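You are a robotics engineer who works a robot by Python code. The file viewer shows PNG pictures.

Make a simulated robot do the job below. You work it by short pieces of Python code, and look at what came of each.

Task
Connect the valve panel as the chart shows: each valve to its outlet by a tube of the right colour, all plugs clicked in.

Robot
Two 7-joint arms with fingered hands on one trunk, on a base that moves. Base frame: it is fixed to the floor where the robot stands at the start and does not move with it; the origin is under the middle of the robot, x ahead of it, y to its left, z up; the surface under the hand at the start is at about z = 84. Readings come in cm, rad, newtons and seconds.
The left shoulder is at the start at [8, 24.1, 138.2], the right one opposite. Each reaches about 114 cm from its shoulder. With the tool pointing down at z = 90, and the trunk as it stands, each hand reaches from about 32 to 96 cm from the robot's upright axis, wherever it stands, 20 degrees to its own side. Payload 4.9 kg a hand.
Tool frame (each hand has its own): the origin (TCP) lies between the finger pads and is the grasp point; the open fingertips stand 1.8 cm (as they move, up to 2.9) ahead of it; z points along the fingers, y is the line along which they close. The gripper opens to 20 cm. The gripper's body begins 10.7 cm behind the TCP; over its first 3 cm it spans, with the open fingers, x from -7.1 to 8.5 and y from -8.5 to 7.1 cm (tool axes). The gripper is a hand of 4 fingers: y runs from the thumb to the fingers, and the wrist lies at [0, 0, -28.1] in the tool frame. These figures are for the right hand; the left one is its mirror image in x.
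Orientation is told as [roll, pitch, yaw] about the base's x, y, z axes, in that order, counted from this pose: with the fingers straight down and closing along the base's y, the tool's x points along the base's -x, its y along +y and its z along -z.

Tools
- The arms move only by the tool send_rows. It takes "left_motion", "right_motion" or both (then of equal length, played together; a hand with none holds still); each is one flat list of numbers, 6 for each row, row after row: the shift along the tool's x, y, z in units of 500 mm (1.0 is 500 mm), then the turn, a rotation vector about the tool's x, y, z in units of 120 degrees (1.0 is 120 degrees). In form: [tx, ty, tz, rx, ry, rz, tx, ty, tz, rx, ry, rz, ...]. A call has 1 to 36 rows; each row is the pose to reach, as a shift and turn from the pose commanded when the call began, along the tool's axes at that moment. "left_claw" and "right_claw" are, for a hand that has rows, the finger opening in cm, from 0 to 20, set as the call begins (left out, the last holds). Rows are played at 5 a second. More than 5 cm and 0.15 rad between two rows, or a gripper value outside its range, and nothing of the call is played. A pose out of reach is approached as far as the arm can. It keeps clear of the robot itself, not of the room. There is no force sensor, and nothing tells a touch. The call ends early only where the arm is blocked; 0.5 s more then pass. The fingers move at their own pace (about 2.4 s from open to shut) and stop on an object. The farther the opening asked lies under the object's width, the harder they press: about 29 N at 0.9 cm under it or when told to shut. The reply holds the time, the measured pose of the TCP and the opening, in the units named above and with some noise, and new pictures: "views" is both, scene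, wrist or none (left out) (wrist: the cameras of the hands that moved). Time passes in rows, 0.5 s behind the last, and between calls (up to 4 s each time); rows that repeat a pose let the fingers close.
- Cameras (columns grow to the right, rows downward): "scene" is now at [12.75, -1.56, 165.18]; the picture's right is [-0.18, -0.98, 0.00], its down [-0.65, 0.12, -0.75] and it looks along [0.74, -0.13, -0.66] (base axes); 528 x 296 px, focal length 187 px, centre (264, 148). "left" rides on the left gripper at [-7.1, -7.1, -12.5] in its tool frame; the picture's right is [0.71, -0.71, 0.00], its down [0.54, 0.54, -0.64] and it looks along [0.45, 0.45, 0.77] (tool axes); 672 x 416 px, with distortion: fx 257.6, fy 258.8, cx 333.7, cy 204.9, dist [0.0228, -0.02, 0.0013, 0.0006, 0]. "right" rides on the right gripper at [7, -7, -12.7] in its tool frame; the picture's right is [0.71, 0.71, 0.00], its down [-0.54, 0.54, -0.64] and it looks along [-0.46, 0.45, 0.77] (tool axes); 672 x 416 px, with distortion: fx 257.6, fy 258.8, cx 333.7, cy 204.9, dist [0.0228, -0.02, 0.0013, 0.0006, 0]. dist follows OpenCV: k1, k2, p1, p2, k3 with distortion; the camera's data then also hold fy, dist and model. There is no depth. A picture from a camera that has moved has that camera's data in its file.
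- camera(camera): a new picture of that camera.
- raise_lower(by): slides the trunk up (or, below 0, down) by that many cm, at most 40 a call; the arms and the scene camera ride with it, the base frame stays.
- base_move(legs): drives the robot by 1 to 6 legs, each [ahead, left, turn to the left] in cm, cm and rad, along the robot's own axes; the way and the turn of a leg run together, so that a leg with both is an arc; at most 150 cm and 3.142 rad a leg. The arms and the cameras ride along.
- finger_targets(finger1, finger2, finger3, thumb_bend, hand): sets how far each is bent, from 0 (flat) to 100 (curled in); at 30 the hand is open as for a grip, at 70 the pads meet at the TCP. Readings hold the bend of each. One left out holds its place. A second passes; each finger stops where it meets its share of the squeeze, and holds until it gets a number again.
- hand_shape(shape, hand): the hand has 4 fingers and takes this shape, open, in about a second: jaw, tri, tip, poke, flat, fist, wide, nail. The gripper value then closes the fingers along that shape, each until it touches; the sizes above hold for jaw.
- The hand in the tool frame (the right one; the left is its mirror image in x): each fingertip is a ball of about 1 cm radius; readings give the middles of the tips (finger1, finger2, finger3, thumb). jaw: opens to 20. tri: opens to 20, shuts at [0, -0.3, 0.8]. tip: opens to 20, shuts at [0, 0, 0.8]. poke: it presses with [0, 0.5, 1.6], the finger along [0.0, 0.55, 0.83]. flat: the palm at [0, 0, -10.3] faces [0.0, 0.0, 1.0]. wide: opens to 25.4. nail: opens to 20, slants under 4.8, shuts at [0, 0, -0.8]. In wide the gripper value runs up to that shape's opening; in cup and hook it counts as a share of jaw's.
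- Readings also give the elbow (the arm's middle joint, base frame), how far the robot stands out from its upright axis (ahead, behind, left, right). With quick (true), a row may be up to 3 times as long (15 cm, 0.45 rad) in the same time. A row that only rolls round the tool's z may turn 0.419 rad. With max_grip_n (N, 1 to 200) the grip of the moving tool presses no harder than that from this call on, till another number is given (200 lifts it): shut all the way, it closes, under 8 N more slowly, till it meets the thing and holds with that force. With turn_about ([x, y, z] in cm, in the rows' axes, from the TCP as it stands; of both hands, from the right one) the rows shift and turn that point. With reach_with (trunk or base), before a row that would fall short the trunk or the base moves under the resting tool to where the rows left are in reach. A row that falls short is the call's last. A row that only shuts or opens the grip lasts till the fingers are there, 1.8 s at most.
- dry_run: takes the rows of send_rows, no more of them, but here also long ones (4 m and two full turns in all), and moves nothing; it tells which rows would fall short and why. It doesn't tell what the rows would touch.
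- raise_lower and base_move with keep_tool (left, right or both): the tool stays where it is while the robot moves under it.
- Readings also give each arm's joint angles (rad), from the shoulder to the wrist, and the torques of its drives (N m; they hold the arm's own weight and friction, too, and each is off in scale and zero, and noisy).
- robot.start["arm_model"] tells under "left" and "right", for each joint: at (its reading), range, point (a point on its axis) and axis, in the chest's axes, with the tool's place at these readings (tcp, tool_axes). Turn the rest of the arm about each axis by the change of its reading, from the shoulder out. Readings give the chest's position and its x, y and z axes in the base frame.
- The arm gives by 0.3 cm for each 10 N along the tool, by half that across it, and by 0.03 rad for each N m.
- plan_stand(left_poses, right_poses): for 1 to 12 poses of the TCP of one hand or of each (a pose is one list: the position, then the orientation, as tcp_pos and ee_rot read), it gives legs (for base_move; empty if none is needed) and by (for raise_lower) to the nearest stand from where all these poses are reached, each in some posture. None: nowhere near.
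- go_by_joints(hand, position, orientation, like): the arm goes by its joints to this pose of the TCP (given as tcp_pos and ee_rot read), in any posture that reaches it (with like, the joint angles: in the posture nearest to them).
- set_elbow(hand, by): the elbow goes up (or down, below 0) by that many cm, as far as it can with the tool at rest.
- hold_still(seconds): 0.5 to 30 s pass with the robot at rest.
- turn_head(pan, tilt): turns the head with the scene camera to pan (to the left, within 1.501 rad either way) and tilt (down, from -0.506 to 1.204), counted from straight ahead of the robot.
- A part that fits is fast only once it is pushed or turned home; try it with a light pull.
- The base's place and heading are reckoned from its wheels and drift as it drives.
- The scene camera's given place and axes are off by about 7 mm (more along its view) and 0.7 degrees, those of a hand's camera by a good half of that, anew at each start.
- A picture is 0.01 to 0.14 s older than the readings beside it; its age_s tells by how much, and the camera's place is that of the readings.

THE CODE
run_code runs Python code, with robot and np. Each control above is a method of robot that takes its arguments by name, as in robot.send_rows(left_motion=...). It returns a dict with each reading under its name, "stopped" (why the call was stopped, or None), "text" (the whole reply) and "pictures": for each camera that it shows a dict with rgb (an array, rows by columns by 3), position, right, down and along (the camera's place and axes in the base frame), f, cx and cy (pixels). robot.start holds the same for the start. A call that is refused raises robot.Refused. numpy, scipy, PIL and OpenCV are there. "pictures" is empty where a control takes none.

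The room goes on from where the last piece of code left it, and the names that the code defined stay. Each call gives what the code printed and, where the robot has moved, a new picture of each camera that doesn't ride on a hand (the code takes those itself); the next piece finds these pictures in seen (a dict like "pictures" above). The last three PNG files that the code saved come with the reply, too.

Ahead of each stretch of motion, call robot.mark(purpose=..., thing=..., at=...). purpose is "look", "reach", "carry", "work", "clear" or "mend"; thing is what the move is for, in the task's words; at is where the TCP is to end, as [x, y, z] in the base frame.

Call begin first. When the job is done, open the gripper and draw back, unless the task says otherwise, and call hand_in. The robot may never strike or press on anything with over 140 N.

Request:
begin()

```text
The code runs in /workdir/runs/start0.
time_s: 0.0
left_tcp_pos: [56.0, 68.69, 106.83]
left_ee_rot: [-0.001, 0.002, -0.002]
left_opening: 19.98
left_shape: jaw
left_bend: [30.0, 30.0, 30.0, 30.0]
left_fingertips: [[-10.95, -0.08, 0.81], [-0.05, 11.02, 0.87], [11.01, 0.03, 0.82], [-0.06, -10.95, 0.82]]
left_joint angles: [-0.019, 1.433, 1.496, 1.628, -1.433, -1.653, -0.03]
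left_joint torques: [0.38, 34.02, -11.41, 1.58, 0.25, 0.04, -0.14]
left_elbow: [52.44, 27.36, 132.29]
right_tcp_pos: [70.79, -27.6, 106.93]
right_ee_rot: [0.0, 0.002, 0.0]
right_opening: 20.01
right_shape: jaw
right_bend: [30.0, 30.0, 30.0, 30.0]
right_fingertips: [[10.9, -0.04, 0.74], [-0.01, 10.88, 0.85], [-10.99, -0.06, 0.74], [0.06, -10.99, 0.75]]
right_joint angles: [0.785, 1.089, -1.143, 1.724, 1.107, -2.016, -0.846]
right_joint torques: [0.31, 28.03, 13.66, 5.89, 0.16, 0.55, 0.04]
right_elbow: [39.2, -50.08, 119.2]
trunk travel left (down, up): [-40.0, 44.0]
robot x, y, heading: [0.15, -0.35, 0.004]
stands out: [82.8, 30.0, 80.8, 59.3]
chest position: [0.78, 0.13, 138.14]
chest axes: [[1.0, 0.0, -0.0052], [0.0, 1.0, -0.0002], [0.0052, 0.0002, 1.0]]
head pan, tilt: [-0.176, 0.717]
at 0 s; pictures: scene
```

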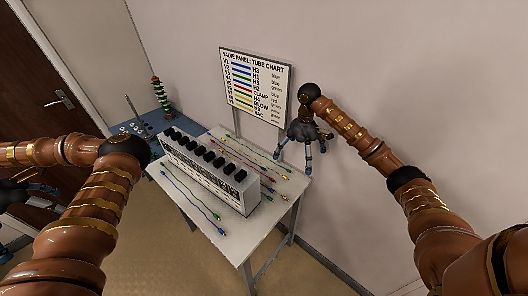

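```python
import numpy as np, cv2
from PIL import Image
print(robot.start.keys())
print(robot.start["arm_model"])
def save(p,name,s=1):
    im=Image.fromarray(p['rgb'])
    if s!=1: im=im.resize((int(im.width*s),int(im.height*s)),Image.LANCZOS)
    im.save(name)
P={}
for c in ['scene','left','right']:
    r=robot.camera(camera=c)
    P[c]=r['pictures'][c]
    print({k:v for k,v in P[c].items() if k!='rgb'})
save(P['scene'],'s.png',3); save(P['left'],'l.png',2); save(P['right'],'r.png',2)
```

```text
dict_keys(['stopped', 'text', 'time_s', 'left_tcp_pos', 'left_ee_rot', 'left_opening', 'left_shape', 'left_bend', 'left_fingertips', 'left_joint angles', 'left_joint torques', 'left_elbow', 'right_tcp_pos', 'right_ee_rot', 'right_opening', 'right_shape', 'right_bend', 'right_fingertips', 'right_joint angles', 'right_joint torques', 'right_elbow', 'trunk travel left (down, up)', 'robot x, y, heading', 'stands out', 'chest position', 'chest axes', 'head pan, tilt', 'pictures', 'arm_model'])
{'left': {'at': [-0.01868, 1.43274, 1.4954, 1.62909, -1.43257, -1.653, -0.0295], 'range': [[-1.8675, 1.8675], [-1.15192, 2.16421], [-2.56563, 2.56563], [0.03491, 2.56563], [-2.86234, 2.86234], [-2.00713, 2.00713], [-3.00197, 3.00197]], 'point': [[7.23, 24.07, 11.09], [7.28, 24.07, 0.06], [20.58, 23.82, -1.72], [51.72, 27.37, -5.56], [55.44, 40.69, -5.0], [54.62, 68.65, -2.68], [54.68, 68.66, -9.68]], 'axis': [[-0.0052, -0.0002, 1.0], [-0.0187, -0.9998, -0.0003], [-0.991, 0.0185, 0.1325], [0.1307, -0.078, 0.9883], [0.0292, -0.9962, -0.0825], [0.9995, 0.0285, 0.0095], [-0.0095, -0.0006, 1.0]], 'slides': [False, False, False, False, False, False, False], 'tcp': [54.88, 68.67, -30.75], 'tool_axes': [[-1.0, 0.0009, -0.0095], [0.0009, 1.0, 0.0006], [0.0095, 0.0006, -1.0]]}, 'right': {'at': [0.78522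, 1.08943, -1.14354, 1.72456, 1.10584, -2.01655, -0.84614], 'range': [[-1.8675, 1.8675], [-1.15192, 2.16421], [-2.56563, 2.56563], [0.03491, 2.56563], [-2.86234, 2.86234], [-2.00713, 2.00713], [-3.00197, 3.00197]], 'point': [[7.23, -24.12, 11.08], [7.28, -24.12, 0.05], [15.73, -32.52, -6.12], [38.64, -50.03, -18.98], [50.58, -44.38, -14.85], [69.43, -27.59, -2.56], [69.5, -27.59, -9.56]], 'axis': [[0.0052, 0.0002, -1.0], [-0.7069, -0.7073, -0.0038], [0.6293, -0.6265, -0.4599], [0.0009, -0.5912, 0.8065], [0.6716, 0.5979, 0.4375], [0.6627, -0.7489, 0.0063], [0.0094, 0.0, -1.0]], 'slides': [False, False, False, False, False, False, False], 'tcp': [69.7, -27.59, -30.63], 'tool_axes': [[-1.0, 0.0002, -0.0094], [0.0002, 1.0, 0.0], [0.0094, 0.0, -1.0]]}}
{'position': array([ 12.75,  -1.56, 165.18]), 'right': array([-0.1762, -0.9844,  0.0011]), 'down': array([-0.6512,  0.1157, -0.7501]), 'along': array([ 0.7382, -0.1329, -0.6614]), 'f': 187.2, 'cx': 264.0, 'cy': 148.0, 'age_s': 0.019}
{'position': array([ 63.03,  61.56, 119.36]), 'right': array([-0.708 , -0.7063,  0.0011]), 'down': array([-0.5402,  0.5426,  0.6433]), 'along': array([-0.4548,  0.4548, -0.7657]), 'f': 257.6, 'cx': 333.7, 'cy': 204.9, 'fy': 258.8, 'dist': array([ 0.0228, -0.02  ,  0.0013,  0.0006,  0.    ]), 'model': 'radial', 'age_s': 0.033}
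{'position': array([ 63.77, -34.43, 119.41]), 'right': array([-7.072e-01,  7.070e-01,  5.000e-04]), 'down': array([0.5425, 0.5423, 0.6416]), 'along': array([ 0.4533,  0.454 , -0.767 ]), 'f': 257.6, 'cx': 333.7, 'cy': 204.9, 'fy': 258.8, 'dist': array([ 0.0228, -0.02  ,  0.0013,  0.0006,  0.    ]), 'model': 'radial', 'age_s': 0.037}
at 0 s; pictures: s.png, l.png, r.png
```

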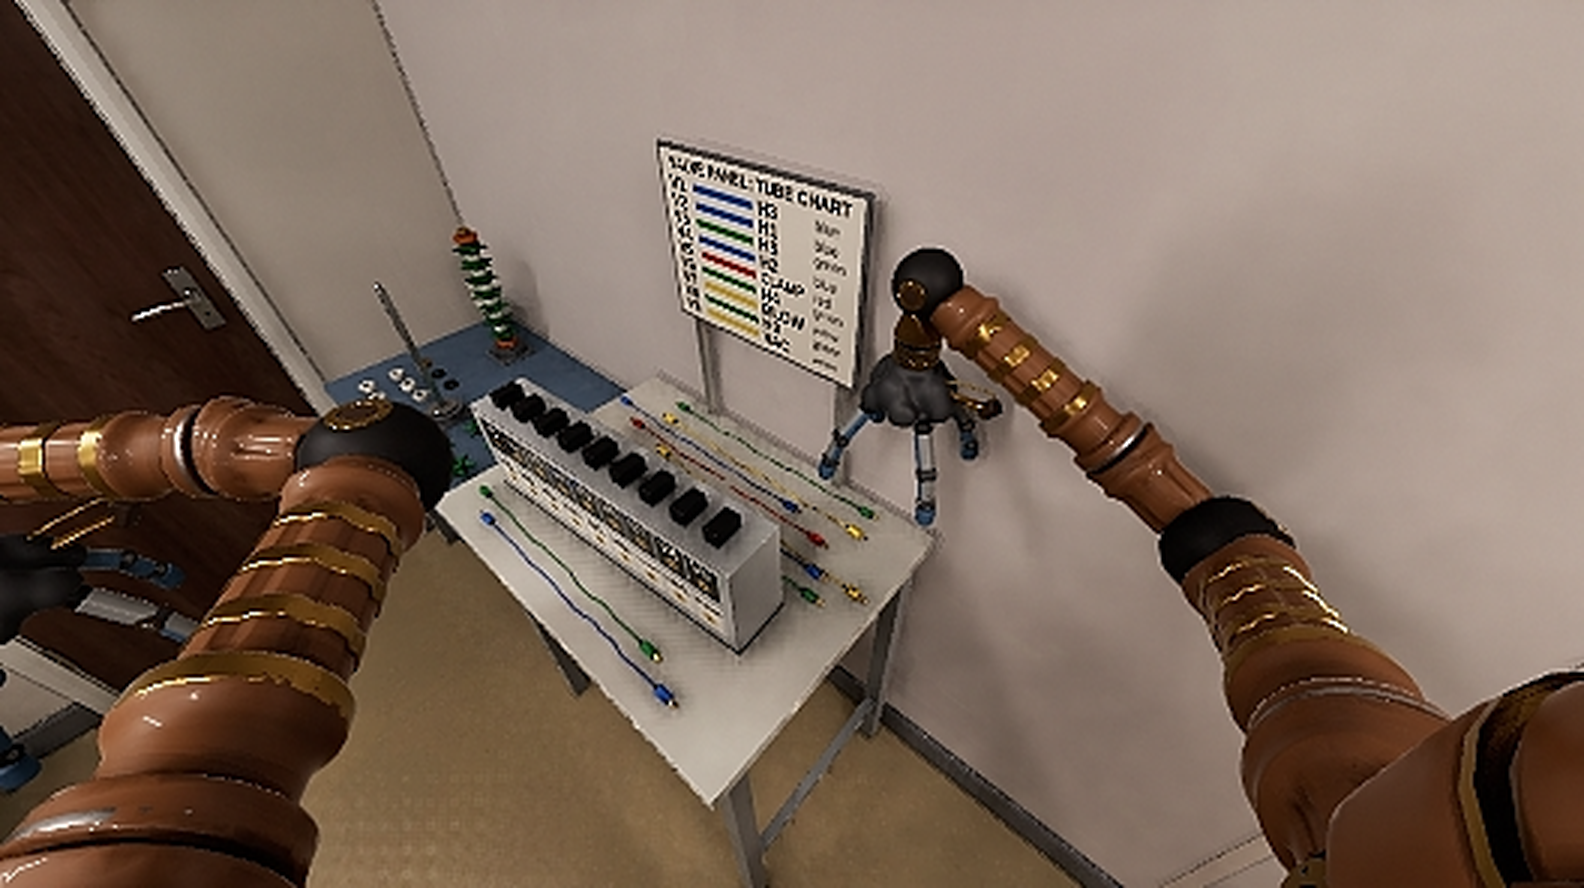

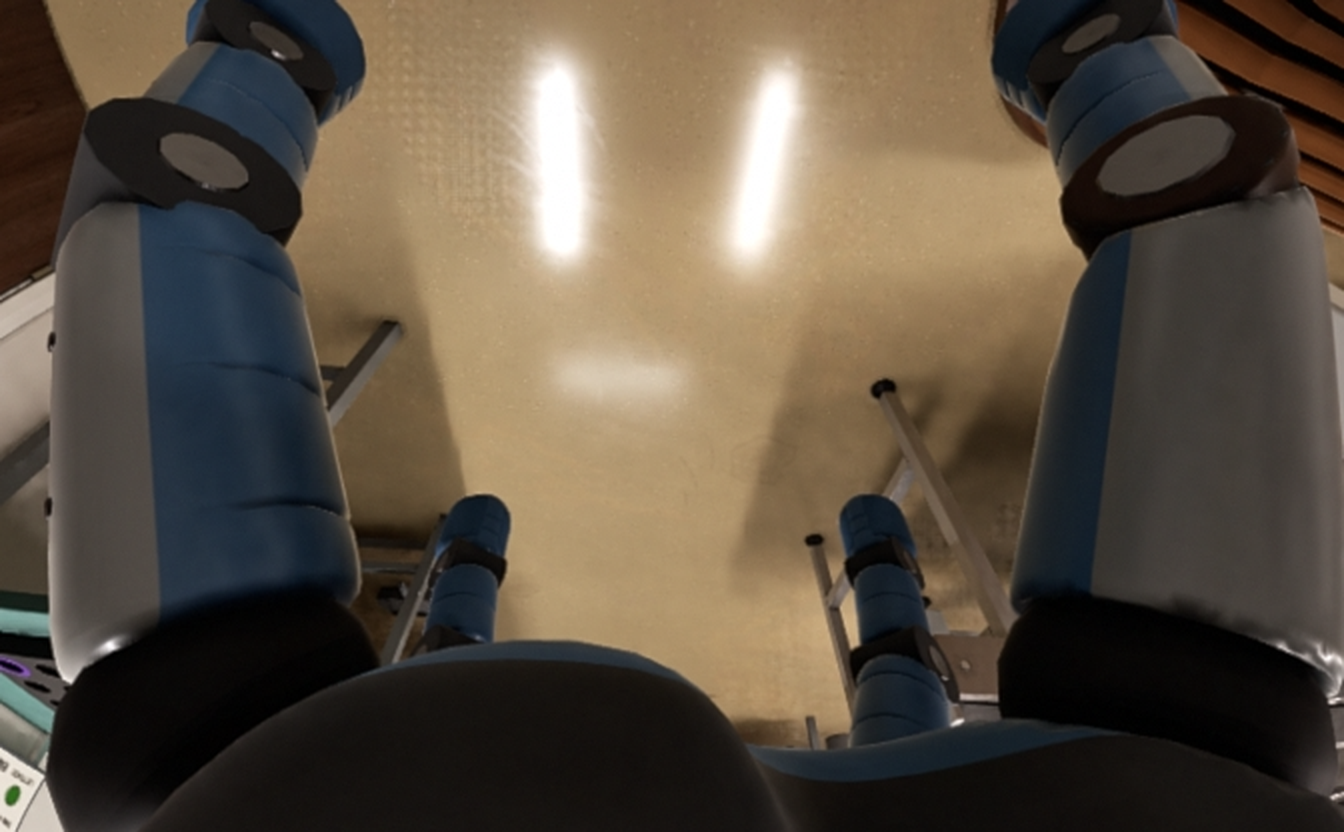

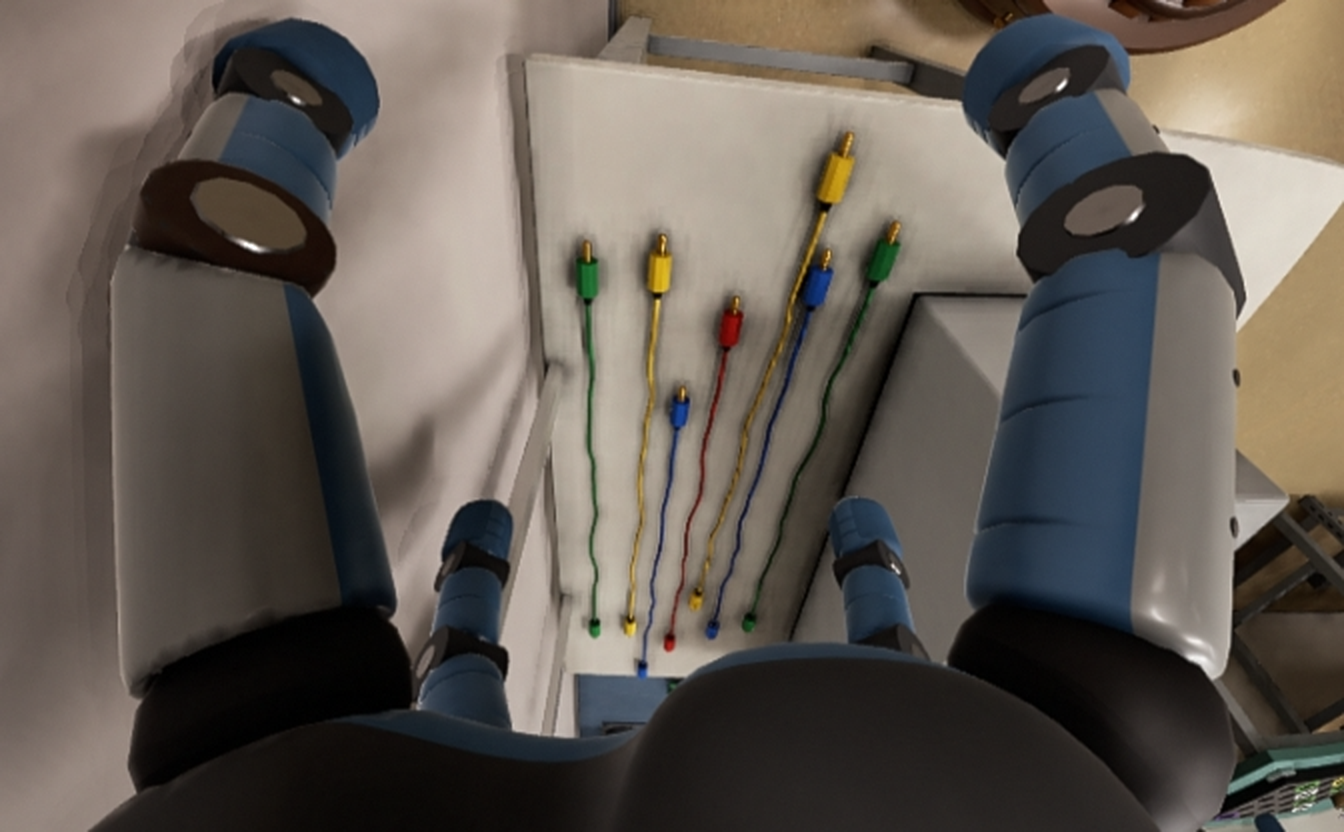

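```python
def ray(p,u,v):
    if 'dist' in p:
        K=np.array([[p['f'],0,p['cx']],[0,p['fy'],p['cy']],[0,0,1]])
        x,y=cv2.undistortPoints(np.array([[[u,v]]],float),K,np.array(p['dist']))[0,0]
    else:
        x=(u-p['cx'])/p['f']; y=(v-p['cy'])/p['f']
    d=np.array(p['along'])+x*np.array(p['right'])+y*np.array(p['down'])
    return np.array(p['position']),d/np.linalg.norm(d)
def onz(p,u,v,z):
    o,d=ray(p,u,v); return o+d*(z-o[2])/d[2]
def proj(p,X):
    X=np.atleast_2d(X)-np.array(p['position'])
    c=np.stack([X@p['right'],X@p['down'],X@p['along']],1)
    if 'dist' in p:
        K=np.array([[p['f'],0,p['cx']],[0,p['fy'],p['cy']],[0,0,1]])
        return cv2.projectPoints(c,np.zeros(3),np.zeros(3),K,np.array(p['dist']))[0][:,0]
    return np.stack([p['cx']+p['f']*c[:,0]/c[:,2],p['cy']+p['f']*c[:,1]/c[:,2]],1)
def tri(obs):
    A=np.zeros((3,3));b=np.zeros(3)
    for p,u,v in obs:
        o,d=ray(p,u,v);M=np.eye(3)-np.outer(d,d);A+=M;b+=M@o
    X=np.linalg.solve(A,b)
    return X,[np.round(proj(p,X)[0]-[u,v],1) for p,u,v in obs]
def crop(p,box,s,name):
    im=Image.fromarray(p['rgb'] if isinstance(p,dict) else p).crop(box); im=im.resize((im.width*s,im.height*s),Image.BICUBIC); im.save(name)
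np.set_printoptions(precision=2,suppress=True,linewidth=150)
S=P['scene'];R=P['right']
for n,(u,v) in dict(fr=(712,806),br=(937,540),fl=(437,505),bl=(660,375),pfr=(740,653),pbr=(783,605)).items():
    print(n,onz(S,u/3,v/3,84))
print(tri([(S,937/3,540/3),(R,527/2,57/2)]))
print(tri([(S,868/3,513/3),(R,587/2,278/2)]))
print(tri([(S,855/3,533/3),(R,659/2,273/2)]))
print(tri([(S,851/3,592/3),(R,836/2,180/2)]))
print(tri([(S,683/3,406/3),(R,595/2,628/2)]))
crop(S,(205,35,305,135),10,'a.png'); crop(S,(140,110,320,280),7,'b.png')
```

```text
fr [37.11  4.25 84.  ]
br [ 72.54 -39.33  84.  ]
fl [97.78 53.24 84.  ]
bl [135.29  10.45  84.  ]
pfr [56.95 -1.45 84.  ]
pbr [64.09 -9.34 84.  ]
(array([ 71.02, -37.76,  86.53]), [array([-0.9, -0.4]), array([-1.5, -6. ])])
(array([ 78.22, -27.46,  87.58]), [array([-0.1, -0.2]), array([ 0.1, -0.9])])
(array([ 74.83, -24.11,  86.71]), [array([-0.2, -0.3]), array([ 0.2, -1.5])])
(array([ 63.19, -20.44,  86.22]), [array([-0.1, -0.1]), array([ 0.1, -0.6])])
(array([117.11,   4.99,  86.2 ]), [array([-0. ,  1.1]), array([-1.6,  2.6])])
at 0 s; pictures: a.png, b.png
```

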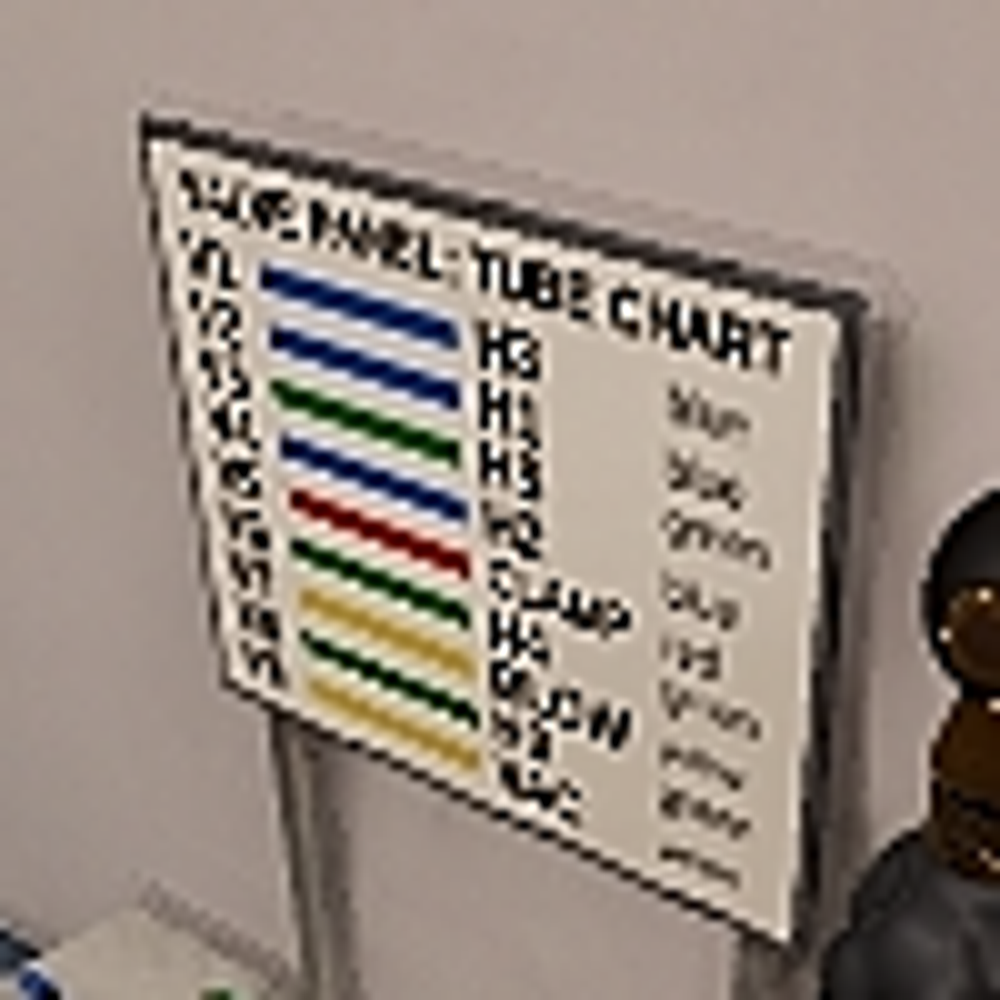

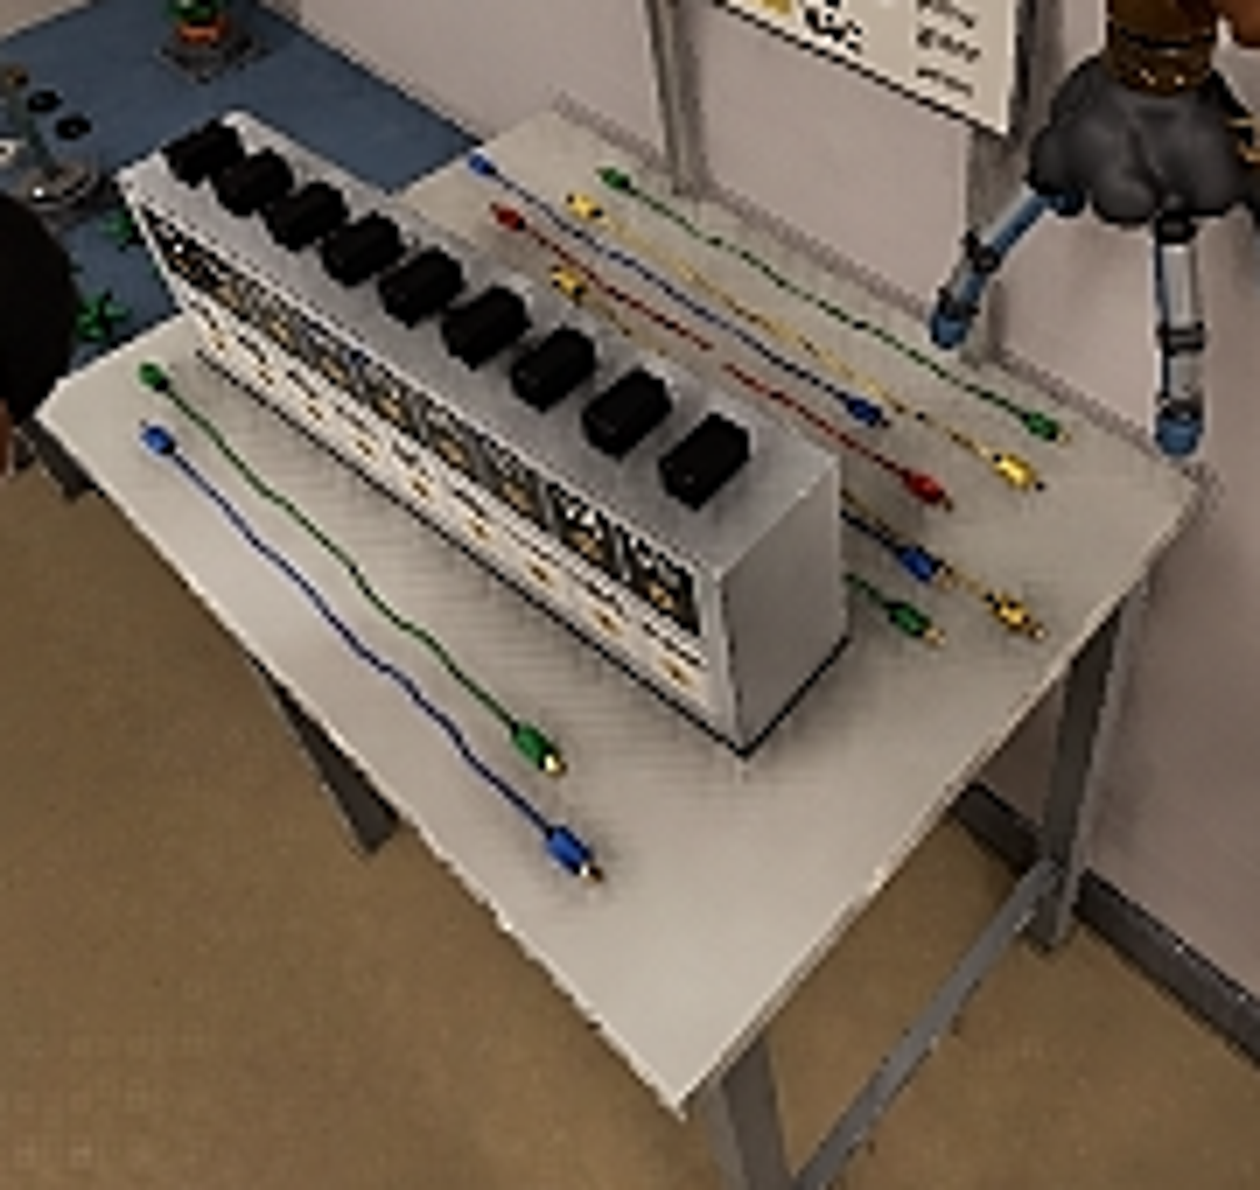

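```python
L=P['left']
for n,(u,v) in dict(a=(395,328),b=(883,388),c=(813,540),d=(445,520),base=(1000,60)).items(): print(n,onz(L,u/2,v/2,0))
def Sb(u,v): return (140+u/7,110+v/7)
zt=85
pts={n:onz(S,*Sb(*uv),zt) for n,uv in dict(fr=(680,1105),fl=(40,410),br=(1200,490),bl=(555,108),pfr=(745,757),pbr=(850,637),pfl=(197,355)).items()}
for k,v in pts.items(): print(k,v)
def height(p,u,v,xy):
    o,d=ray(p,u,v); t=np.dot(xy[:2]-o[:2],d[:2])/np.dot(d[:2],d[:2]); return o+t*d
print('top fr',height(S,*Sb(720,572),pts['pfr']),'top br',height(S,*Sb(838,457),pts['pbr']),'top fl',height(S,*Sb(120,180),pts['pfl']))
e=(pts['pfl']-pts['pfr']);print(np.linalg.norm(e),np.arctan2(e[1],e[0]));e/=np.linalg.norm(e)
n=np.array([e[1],-e[0],0])
def onplane(p,u,v,X0,n):
    o,d=ray(p,u,v); return o+d*np.dot(X0-o,n)/np.dot(d,n)
for uv in [(657,597),(587,545),(515,490),(677,672),(607,622),(540,572),(222,335)]:
    X=onplane(S,*Sb(*uv),pts['pfr'],n); print(uv,X,(X-pts['pfr'])@e)
for k,v in pts.items(): print(k,(v-pts['pfr'])@n,(v-pts['pfr'])@e)
for nme,uv in dict(tl=(658,143),tr=(872,196),br=(853,387),bl=(683,310)).items():
    X=onplane(S,uv[0]/3,uv[1]/3,pts['br']-2*n,n); print('chart',nme,(X-pts['pfr'])@n,(X-pts['pfr'])@e,X[2])
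for nme,uv in dict(col=(510,352),pole=(447,410),cor=(325,388),leg=(450,540)).items():
    for z in (75,85):
        X=onz(S,uv[0]/3,uv[1]/3,z); print(nme,z,X,(X-pts['pfr'])@n,(X-pts['pfr'])@e)
print('door floor',onz(S,30/3,790/3,0),onz(S,100/3,735/3,0))
```

```text
a [ 63.5  163.52   0.  ]
b [-46.5   82.28   0.  ]
c [-92.88 138.96   0.  ]
d [ 12.87 227.04   0.  ]
base [ 8.72 25.22  0.  ]
fr [37.08  4.23 85.  ]
fl [96.53 52.48 85.  ]
br [ 71.89 -38.38  85.  ]
bl [133.3   10.83  85.  ]
pfr [56.2  -1.32 85.  ]
pbr [63.79 -9.51 85.  ]
pfl [100.95  41.07  85.  ]
top fr [ 56.2   -1.18 105.2 ] top br [ 63.87  -8.94 104.31] top fl [101.13  40.69 103.74]
61.638075748223486 0.7582630999871536
(657, 597) [60.53  2.79 97.64] 5.975663184468757
(587, 545) [64.81  6.84 98.09] 11.860949008459368
(515, 490) [69.44 11.22 98.78] 18.23476787114774
(677, 672) [60.07  2.35 89.93] 5.33059387795319
(607, 622) [64.63  6.67 89.9 ] 11.614202846370318
(540, 572) [69.24 11.03 90.18] 17.96212421859328
(222, 335) [95.59 35.99 91.7 ] 54.25743664288262
fr -17.16777353182591 -10.063371042242832
fl -11.323292895767267 66.28170699539076
br 37.706118541227795 -14.09365990327749
bl 44.19849997794489 64.33200379108006
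pfr 0.0 0.0
pbr 11.170771903950815 -0.11753085988344959
pfl 2.934239105388605e-15 61.63807574822349
chart tl 35.706118541227795 42.43131053818917 142.46309811255935
chart tr 35.70611854122779 3.953611308182386 141.80811432041696
chart br 35.70611854122779 4.230881394957021 112.21262371537514
chart bl 35.70611854122779 42.06476403917138 113.91849897666935
col 75 [168.89  55.73  75.  ] 36.077522538227065 121.0454001638503
col 85 [151.57  49.37  85.  ] 28.783466623254295 104.10641878279974
pole 75 [142.3   66.42  75.  ] 10.03224282108432 109.08986395342549
pole 85 [127.93  58.88  85.  ] 5.626330587320532 93.47662400178548
cor 75 [158.52 101.92  75.  ] -4.590175463447784 145.27656322877473
cor 85 [142.35  90.44  85.  ] -7.37461749489041 125.65060435105923
leg 75 [96.53 53.94 75.  ] -12.382554312532452 67.27836351849858
leg 85 [87.24 47.78 85.  ] -14.302904655232041 56.30157293866243
door floor [ 97.33 185.5    0.  ] [109.82 177.54   0.  ]
at 0 s; pictures: none, as the robot has not moved
```

```python
from scipy.spatial.transform import Rotation as Rot, Slerp
R0=np.diag([-1.,1,-1])
def rpy2R(a): return Rot.from_euler('xyz',a).as_matrix()@R0
def R2rpy(Rm): return Rot.from_matrix(Rm@R0.T).as_euler('xyz')
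def Rz(a): return Rot.from_euler('z',a).as_matrix()
def Rv(v): return Rot.from_rotvec(v).as_matrix()
last=dict(robot.start)
def meas(h,r=None):
    r=r or last
    return np.array(r[h+'_tcp_pos'],float),rpy2R(r[h+'_ee_rot'])
CMD={h:meas(h) for h in('left','right')}
def upd(r):
    global last
    last=r
    if r.get('stopped'): print('STOPPED:',r['stopped'])
    return r
def sync():
    for h in CMD: CMD[h]=meas(h)
def path(start,wps,vl=4.5,va=0.135,ease=True,rnd=0.0,n=None):
    # dense poses through waypoints, corners rounded, resampled to rows
    W=[start]+list(wps)
    c=[max(np.linalg.norm(b[0]-a[0])/vl,np.linalg.norm(Rot.from_matrix(a[1].T@b[1]).as_rotvec())/va,1e-3) for a,b in zip(W[:-1],W[1:])]
    T=np.r_[0,np.cumsum(c)]
    sl=Slerp(T,Rot.from_matrix([w[1] for w in W])); Pp=np.array([w[0] for w in W])
    def at(t):
        w=min(rnd,t,T[-1]-t); ts=np.clip(t+np.linspace(-w,w,9),0,T[-1])
        return np.array([np.interp(ts,T,Pp[:,k]).mean() for k in range(3)]), sl(ts).mean().as_matrix()
    N=n or int(np.ceil(T[-1]+(1.0 if ease and T[-1]>2 else 0)-1e-6))
    N=max(N,1)
    w=np.ones(N)
    if ease and N>3: w[0]=w[-1]=0.5
    ts=np.cumsum(w)/w.sum()*T[-1]
    return [at(min(t,T[-1])) for t in ts]
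def torows(start,poses):
    p0,Q0=start;o=[]
    for p,Q in poses: o+=list(Q0.T@(p-p0)/50)+list(Rot.from_matrix(Q0.T@Q).as_rotvec()/np.radians(120))
    return [float(x) for x in o]
def play(poses,claw={},views=None,**kw):
    N=max(len(v) for v in poses.values()); poses={h:list(v)+[v[-1]]*(N-len(v)) for h,v in poses.items()}
    nch=int(np.ceil(N/36)); cuts=np.linspace(0,N,nch+1).astype(int)
    for i,(a,b) in enumerate(zip(cuts[:-1],cuts[1:])):
        args=dict(kw)
        for h,v in poses.items():
            args[h+'_motion']=torows(CMD[h],v[a:b])
            if h in claw and i==0: args[h+'_claw']=claw[h]
        if views and b==N: args['views']=views
        r=upd(robot.send_rows(**args))
        for h,v in poses.items(): CMD[h]=v[b-1]
        if r['stopped']:
            sync(); break
    for h in poses:
        p,Q=meas(h); ep=p-CMD[h][0]; ea=Rot.from_matrix(Q@CMD[h][1].T).as_rotvec()
        if np.linalg.norm(ep)>0.3 or np.linalg.norm(ea)>0.02: print(h,'off by',ep,ea.round(3))
    return r
def move(left=None,right=None,claw={},views=None,vl=4.5,va=0.135,rnd=1.0,same=True,**kw):
    W={h:w for h,w in(('left',left),('right',right)) if w is not None}
    ps={h:path(CMD[h],w,vl,va,rnd=rnd) for h,w in W.items()}
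    if same and len(W)==2:
        N=max(len(v) for v in ps.values()); ps={h:path(CMD[h],w,vl,va,rnd=rnd,n=N) for h,w in W.items()}
    return play(ps,claw,views,**kw)
def dry(left=None,right=None,**k):
    W={h:w for h,w in(('left',left),('right',right)) if w is not None}
    ps={h:path(CMD[h],w,rnd=1.0) for h,w in W.items()}
    N=min(36,max(len(v) for v in ps.values())); ps={h:path(CMD[h],w,rnd=1.0,n=N) for h,w in W.items()}
    r=robot.dry_run(**{h+'_motion':torows(CMD[h],v) for h,v in ps.items()})
    print(r['text'][:900]); return r
Qp=rpy2R([0,0,-np.pi/2])
wl=[(np.array([43,38,119.]),Qp)]; wr=[(np.array([43,-36,119.]),Qp)]
dry(left=wl,right=wr)
def leg(a,b):
    d=Rz(-a[2])[:2,:2]@(np.array(b[:2])-np.array(a[:2])); th=b[2]-a[2]
    if abs(th)<1e-4: return [float(d[0]),float(d[1]),0.]
    V=np.array([[np.sin(th),-(1-np.cos(th))],[1-np.cos(th),np.sin(th)]])/th
    v=np.linalg.solve(V,d); return [float(v[0]),float(v[1]),float(th)]
print(leg([0,0,0],[8,33,-0.35]),leg([8,33,-0.35],[44.2,57.7,-0.84]))
```

```text
every row is in reach
left fingertips at the last pose, as now bent (base frame): [[42.9, 27.0, 118.2], [53.9, 38.0, 118.2], [42.9, 49.0, 118.2], [31.9, 37.9, 118.2]]
right fingertips at the last pose, as now bent (base frame): [[42.9, -25.1, 118.1], [53.8, -36.0, 118.2], [42.9, -46.9, 118.1], [31.9, -36.0, 118.1]]
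[2.143166109414605, 34.062435201335255, -0.35] [16.296958291253816, 41.15618421032192, -0.49]
at 0 s; pictures: scene
```

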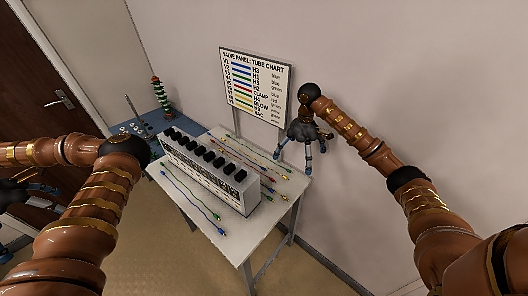

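```python
robot.mark(purpose="reach",thing="valve panel and tubes",at=[44,58,119])
wr=[(np.array([58,-26,114.]),rpy2R([0,0,-0.5])),(np.array([43,-36,119.]),Qp)]
r=move(left=wl,right=wr,claw={'left':8,'right':8})
print(r['text'])
r=upd(robot.base_move(legs=[leg([0,0,0],[8,33,-0.35]),leg([8,33,-0.35],[44.2,57.7,-0.84])]))
print(r['text'])
```

```text
time_s: 3.9
left_tcp_pos: [42.9, 37.91, 118.96]
left_ee_rot: [0.003, -0.001, -1.568]
left_opening: 7.99
left_shape: jaw
left_bend: [54.0, 54.0, 54.0, 54.0]
left_fingertips: [[-4.99, -0.04, 0.8], [-0.04, 5.04, 0.76], [5.01, 0.01, 0.81], [-0.1, -4.99, 0.79]]
left_joint angles: [-0.737, 1.628, 1.328, 2.423, -1.785, -1.689, -1.703]
left_joint torques: [0.33, 24.66, -8.24, -4.17, 0.36, 0.09, -0.22]
left_elbow: [43.64, -2.97, 141.71]
right_tcp_pos: [42.77, -36.0, 118.99]
right_ee_rot: [0.005, -0.002, -1.574]
right_opening: 7.88
right_shape: jaw
right_bend: [54.0, 54.0, 54.0, 54.0]
right_fingertips: [[4.93, 0.06, 0.73], [-0.04, 4.95, 0.8], [-4.9, 0.01, 0.79], [0.0, -4.99, 0.77]]
right_joint angles: [1.464, 1.637, -1.326, 2.445, 1.794, -1.677, 1.002]
right_joint torques: [0.19, 20.77, 12.36, -1.81, 0.22, 0.53, -0.01]
right_elbow: [16.7, -67.95, 142.04]
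left joints allow a turn about the tool's z of: [1.396, -4.712]
right joints allow a turn about the tool's z of: [2.094, -4.014]
trunk travel left (down, up): [-40.0, 44.0]
robot x, y, heading: [0.15, -0.35, 0.004]
stands out: [52.6, 30.0, 47.5, 76.1]
chest position: [0.54, -0.28, 138.01]
chest axes: [[1.0, -0.0001, -0.0034], [0.0001, 1.0, 0.0019], [0.0034, -0.0019, 1.0]]
head pan, tilt: [-0.176, 0.717]
time_s: 8.6
left_tcp_pos: [101.09, 51.12, 119.12]
left_ee_rot: [0.004, 0.003, -2.416]
left_opening: 7.99
left_shape: jaw
left_bend: [54.0, 54.0, 54.0, 54.0]
left_fingertips: [[-4.99, -0.04, 0.8], [-0.04, 5.04, 0.76], [5.01, 0.01, 0.81], [-0.1, -4.99, 0.79]]
left_joint angles: [-0.74, 1.627, 1.326, 2.426, -1.785, -1.689, -1.703]
left_joint torques: [-0.15, 22.99, -9.76, -5.28, 0.3, 0.09, -0.42]
left_elbow: [71.25, 23.37, 141.63]
right_tcp_pos: [45.79, 2.07, 118.99]
right_ee_rot: [0.002, 0.002, -2.42]
right_opening: 7.88
right_shape: jaw
right_bend: [54.0, 54.0, 54.0, 54.0]
right_fingertips: [[4.93, 0.06, 0.73], [-0.04, 4.95, 0.8], [-4.9, 0.01, 0.79], [0.0, -4.99, 0.77]]
right_joint angles: [1.468, 1.634, -1.326, 2.443, 1.794, -1.677, 0.998]
right_joint torques: [-0.34, 21.67, 12.72, -1.84, 0.35, 0.72, 0.03]
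right_elbow: [4.9, 0.65, 141.87]
trunk travel left (down, up): [-39.8, 44.2]
robot x, y, heading: [44.43, 58.12, -0.846]
stands out: [52.4, 30.0, 47.2, 76.3]
chest position: [44.46, 57.49, 138.04]
chest axes: [[0.6636, -0.7481, -0.0027], [0.7481, 0.6636, 0.0034], [-0.0007, -0.0043, 1.0]]
head pan, tilt: [-0.178, 0.717]
at 9 s; pictures: scene
```

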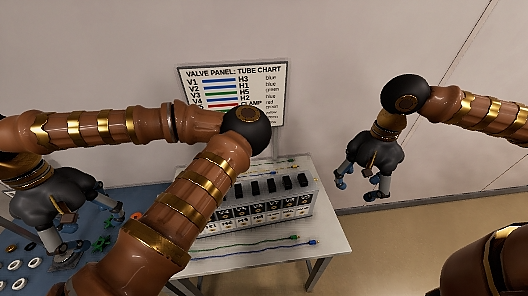

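```python
AM=robot.start['arm_model']
def chest(r=None):
    r=r or last
    return np.array(r['chest position']),np.array(r['chest axes']).T
def fk(h,q,ch=None):
    m=AM[h]; Rm=np.eye(3); t=np.zeros(3); pts=[];axs=[]
    for i in range(7):
        p=np.array(m['point'][i]);a=np.array(m['axis'][i]);a=a/np.linalg.norm(a)
        pts.append(Rm@p+t);axs.append(Rm@a)
        Ri=Rv(a*(q[i]-m['at'][i])); t=Rm@(p-Ri@p)+t; Rm=Rm@Ri
    P_=Rm@np.array(m['tcp'])+t; Q=Rm@np.array(m['tool_axes']).T
    c,C=ch or chest()
    return c+C@P_,C@Q,np.array(pts)@C.T+c,np.array(axs)@C.T
for h in('left','right'):
    p,Q,pts,_=fk(h,last[h+'_joint angles']); print(p,meas(h)[0],R2rpy(Q),pts[3],last[h+'_elbow'])
def ik(h,p,Q,q0,ch=None,it=60,qref=None):
    q=np.array(q0,float); lo,hi=np.array(AM[h]['range']).T
    for _ in range(it):
        P_,Qq,pts,ax=fk(h,q,ch)
        e=np.r_[(p-P_)/30,Rot.from_matrix(Q@Qq.T).as_rotvec()]
        if np.linalg.norm(e)<1e-4 and qref is None: break
        J=np.vstack([np.cross(ax,P_-pts).T/30,ax.T])
        Ji=J.T@np.linalg.inv(J@J.T+1e-3*np.eye(6)); dq=Ji@e
        if qref is not None: dq+=0.2*(np.eye(7)-np.linalg.pinv(J)@J)@(qref-q)
        dq*=min(1,0.4/np.abs(dq).max()); q=np.clip(q+dq,lo+0.02,hi-0.02)
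    P_,Qq,pts,ax=fk(h,q,ch)
    return q,np.linalg.norm(p-P_),np.linalg.norm(Rot.from_matrix(Q@Qq.T).as_rotvec()),pts
def loc(X):
    x,y,t=last['robot x, y, heading']; return (np.array(X)-[x,y,0])@Rz(t)
def wor(X):
    x,y,t=last['robot x, y, heading']; return Rz(t)@np.array(X)+[x,y,0]
p,Q=meas('left')
q,e1,e2,pts=ik('left',p,Q,[1.468,1.634,-1.326,2.443,1.794,-1.677,1.0]); print(q,e1,e2,loc(pts))
qa=np.array(last['left_joint angles'])
for s in np.linspace(0,1,7):
    P_,Q_,pts,_=fk('left',qa+(q-qa)*s); print(loc(P_),loc(pts[3]))
for c in ['scene','left','right']: P[c]=robot.camera(camera=c)['pictures'][c]
save(P['scene'],'s.png',3); save(P['left'],'l.png',2); save(P['right'],'r.png',2)
```

```text
[100.62  51.57 119.45] [101.09  51.12 119.12] [ 0.01  0.   -2.41] [ 70.66  23.37 141.66] [71.25, 23.37, 141.63]
[ 45.31   2.46 119.16] [ 45.79   2.07 118.99] [ 0.01  0.   -2.42] [  4.07   0.48 141.67] [4.9, 0.65, 141.87]
[ 1.5   1.62 -1.34  2.41  1.78 -1.69  0.93] 0.00012786993987917654 3.259380104977332e-06 [[  7.73  23.64 149.19]
 [  7.76  23.68 138.16]
 [  8.68  37.05 138.86]
 [ 14.84  67.91 141.47]
 [ 25.91  59.95 143.88]
 [ 42.69  37.69 147.19]
 [ 42.72  37.71 140.19]]
[ 42.16  37.73 119.45] [ 43.41  -3.4  141.66]
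[ 48.32  58.83 145.22] [ 50.45  10.73 143.3 ]
[ 39.44  59.06 178.42] [ 52.18  25.77 144.42]
[ 39.86  36.22 193.46] [ 49.    40.18 144.8 ]
[ 55.73  19.91 178.1 ] [ 41.37  52.82 144.36]
[ 61.91  26.68 144.84] [ 29.73  62.53 143.18]
[ 42.8   37.78 119.12] [ 14.84  67.91 141.47]
at 9 s; pictures: s.png, l.png, r.png
```

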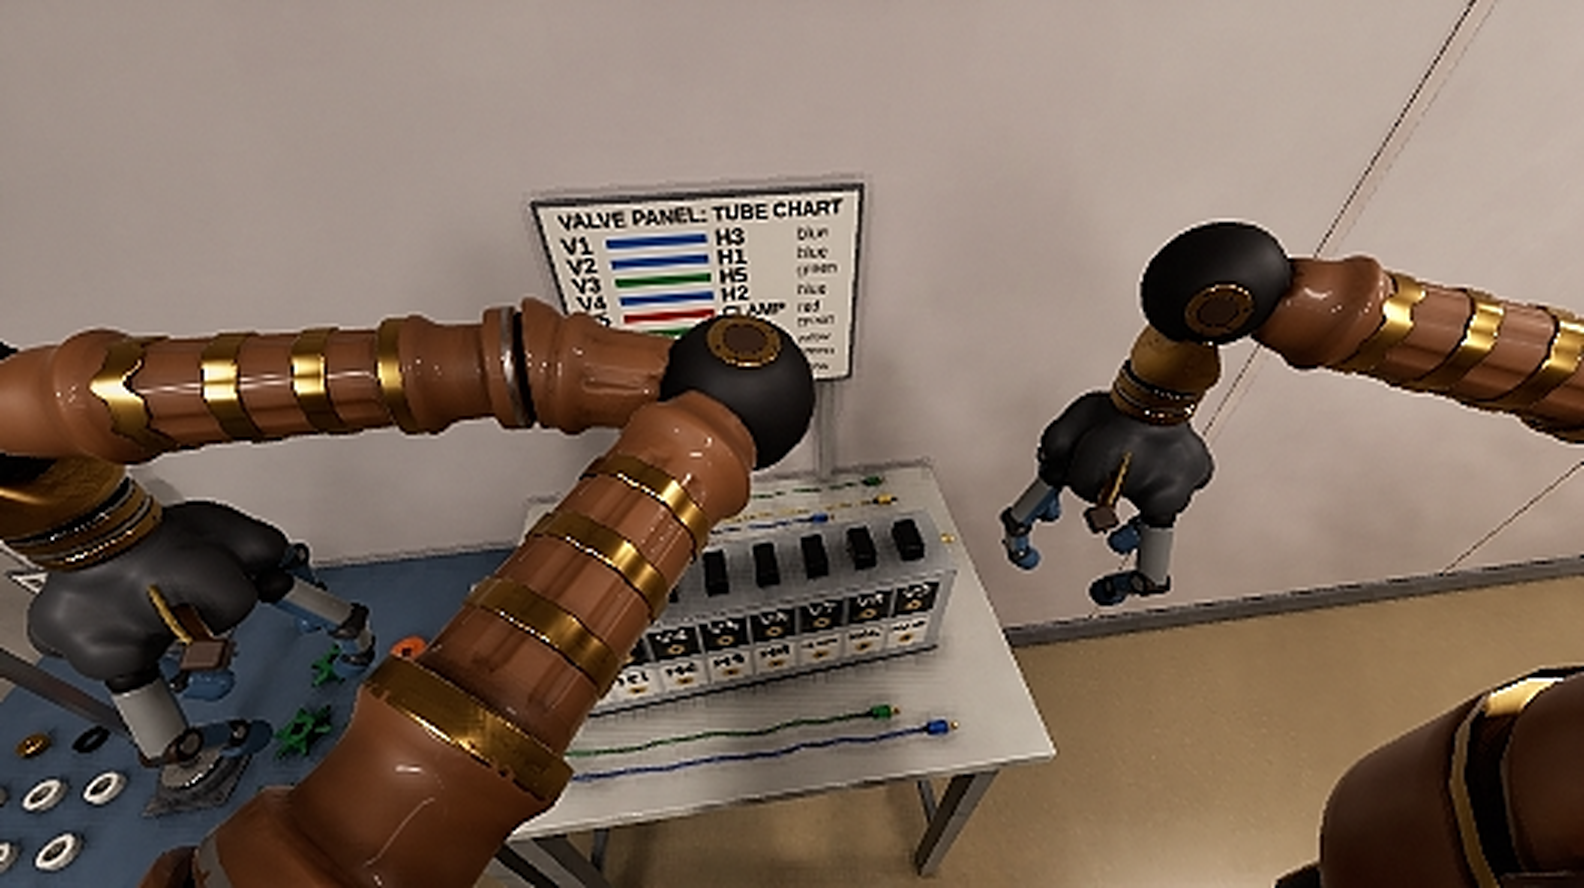

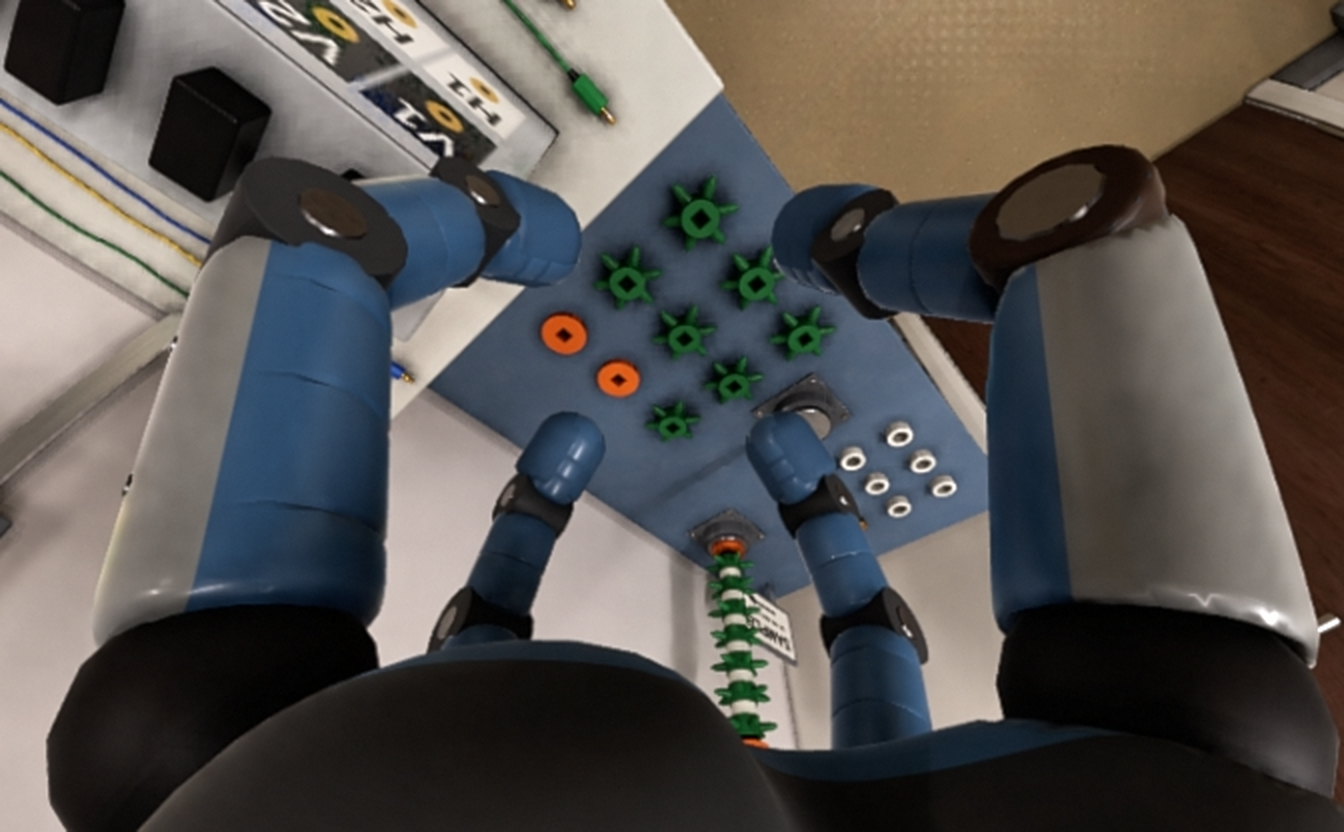

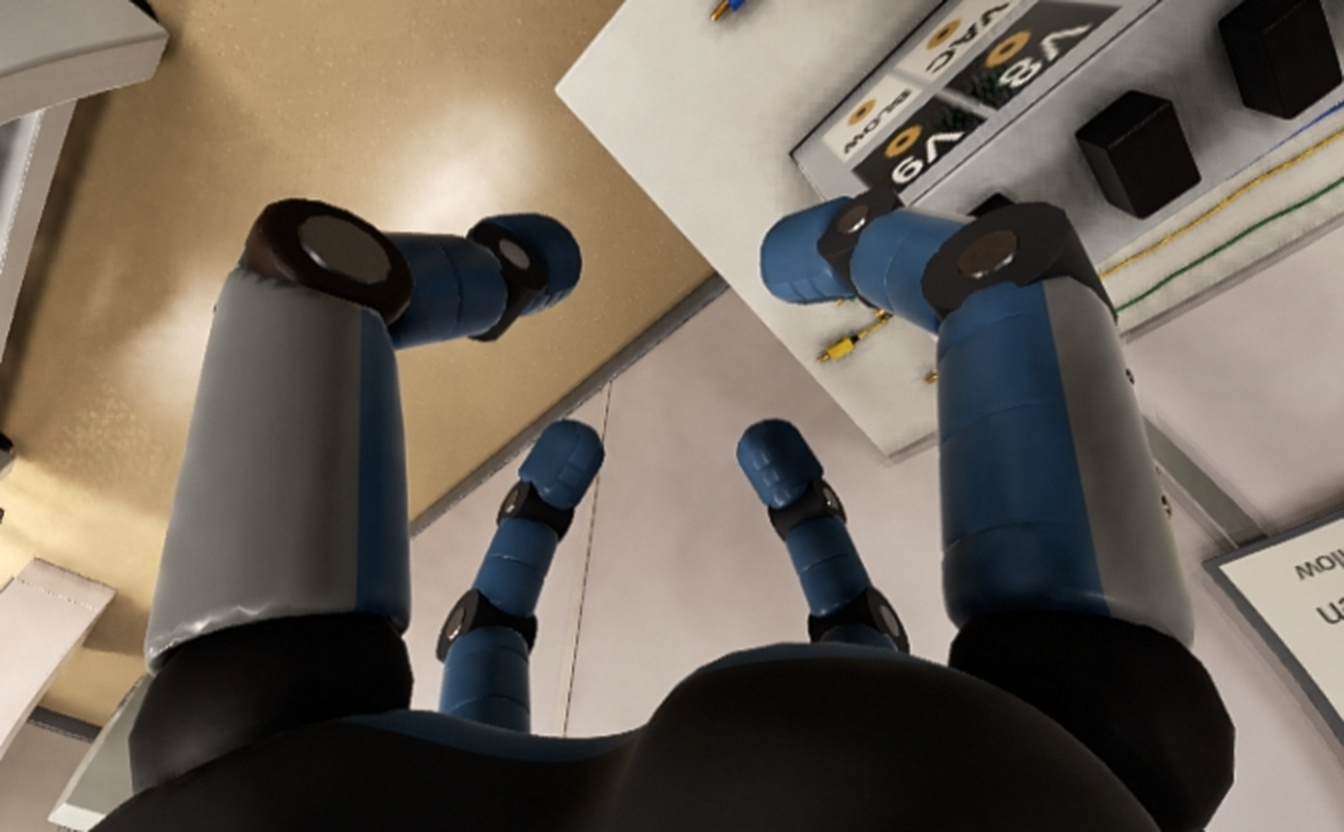

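```python
def toolcam(p,pose):
    t,Q=pose; q=dict(p); q['position']=Q.T@(np.array(p['position'])-t)
    for k in('right','down','along'): q[k]=Q.T@np.array(p[k])
    return q
Rt=toolcam(P['right'],meas('right')); print({k:Rt[k] for k in('position','right','down','along')})
ex=np.array([1.,0,0]);ey=np.array([0,1.,0])
for off in (1.0,1.3):
  print('off',off)
  for nme,uv in dict(pip54=(343,250),dip54=(511,257),pip30=(248,215),dip30=(296,86)).items(): print('thumb',nme,onplane(Rt,uv[0]/2,uv[1]/2,off*ex,ex))
  for nme,uv in dict(pip54=(986,255),dip54=(852,218),pip30=(1105,210),dip30=(1044,84)).items(): print('f1',nme,onplane(Rt,uv[0]/2,uv[1]/2,-off*ey,ey))
  for nme,uv in dict(pip54=(456,620),dip54=(514,497)).items(): print('f3',nme,onplane(Rt,uv[0]/2,uv[1]/2,-off*ey,ey))
  for nme,uv in dict(pip54=(886,615),dip54=(826,495)).items(): print('f2',nme,onplane(Rt,uv[0]/2,uv[1]/2,off*ex,ex))
print(proj(Rt,np.array(last['right_fingertips']))*2)
crop(R,(380,50,470,170),9,'a.png')
for nme,uv in dict(tip=(850,132),sh=(843,156),back=(829,201),boot=(825,211),l=(822,175),r=(851,182)).items(): print(nme,onz(R,uv[0]/2,uv[1]/2,86))
```

```text
{'position': array([  6.95,  -7.11, -12.54]), 'right': array([ 0.71,  0.71, -0.  ]), 'down': array([-0.54,  0.54, -0.64]), 'along': array([-0.45,  0.46,  0.77])}
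off 1.0
thumb pip54 [ 1.   -8.35 -4.7 ]
thumb dip54 [ 1.   -6.14 -1.38]
thumb pip30 [ 1.   -9.41 -5.28]
thumb dip30 [  1.   -10.82  -1.44]
f1 pip54 [ 8.15 -1.   -4.52]
f1 dip54 [ 6.94 -1.   -0.47]
f1 pip30 [ 9.51 -1.   -5.2 ]
f1 dip30 [10.85 -1.   -1.18]
f3 pip54 [-8.19 -1.   -4.57]
f3 dip54 [-6.69 -1.   -0.66]
f2 pip54 [ 1.    8.55 -4.25]
f2 dip54 [ 1.    6.85 -0.45]
off 1.3
thumb pip54 [ 1.3  -8.29 -5.1 ]
thumb dip54 [ 1.3  -6.19 -1.94]
thumb pip30 [ 1.3  -9.3  -5.65]
thumb dip30 [  1.3  -10.63  -2.  ]
f1 pip54 [ 8.09 -1.3  -4.91]
f1 dip54 [ 6.94 -1.3  -1.07]
f1 pip30 [ 9.38 -1.3  -5.56]
f1 dip30 [10.66 -1.3  -1.74]
f3 pip54 [-7.45 -1.3  -4.96]
f3 dip54 [-6.02 -1.3  -1.25]
f2 pip54 [ 1.3   7.76 -4.66]
f2 dip54 [ 1.3   6.15 -1.06]
[[797.63 281.1 ]
 [764.19 457.31]
 [574.65 456.06]
 [543.38 277.09]]
tip [ 61.18 -21.99  86.  ]
sh [ 62.18 -21.17  86.  ]
back [ 64.24 -19.54  86.  ]
boot [ 64.76 -19.2   86.  ]
l [ 63.67 -21.16  86.  ]
r [ 62.64 -19.55  86.  ]
at 9 s; pictures: a.png
```

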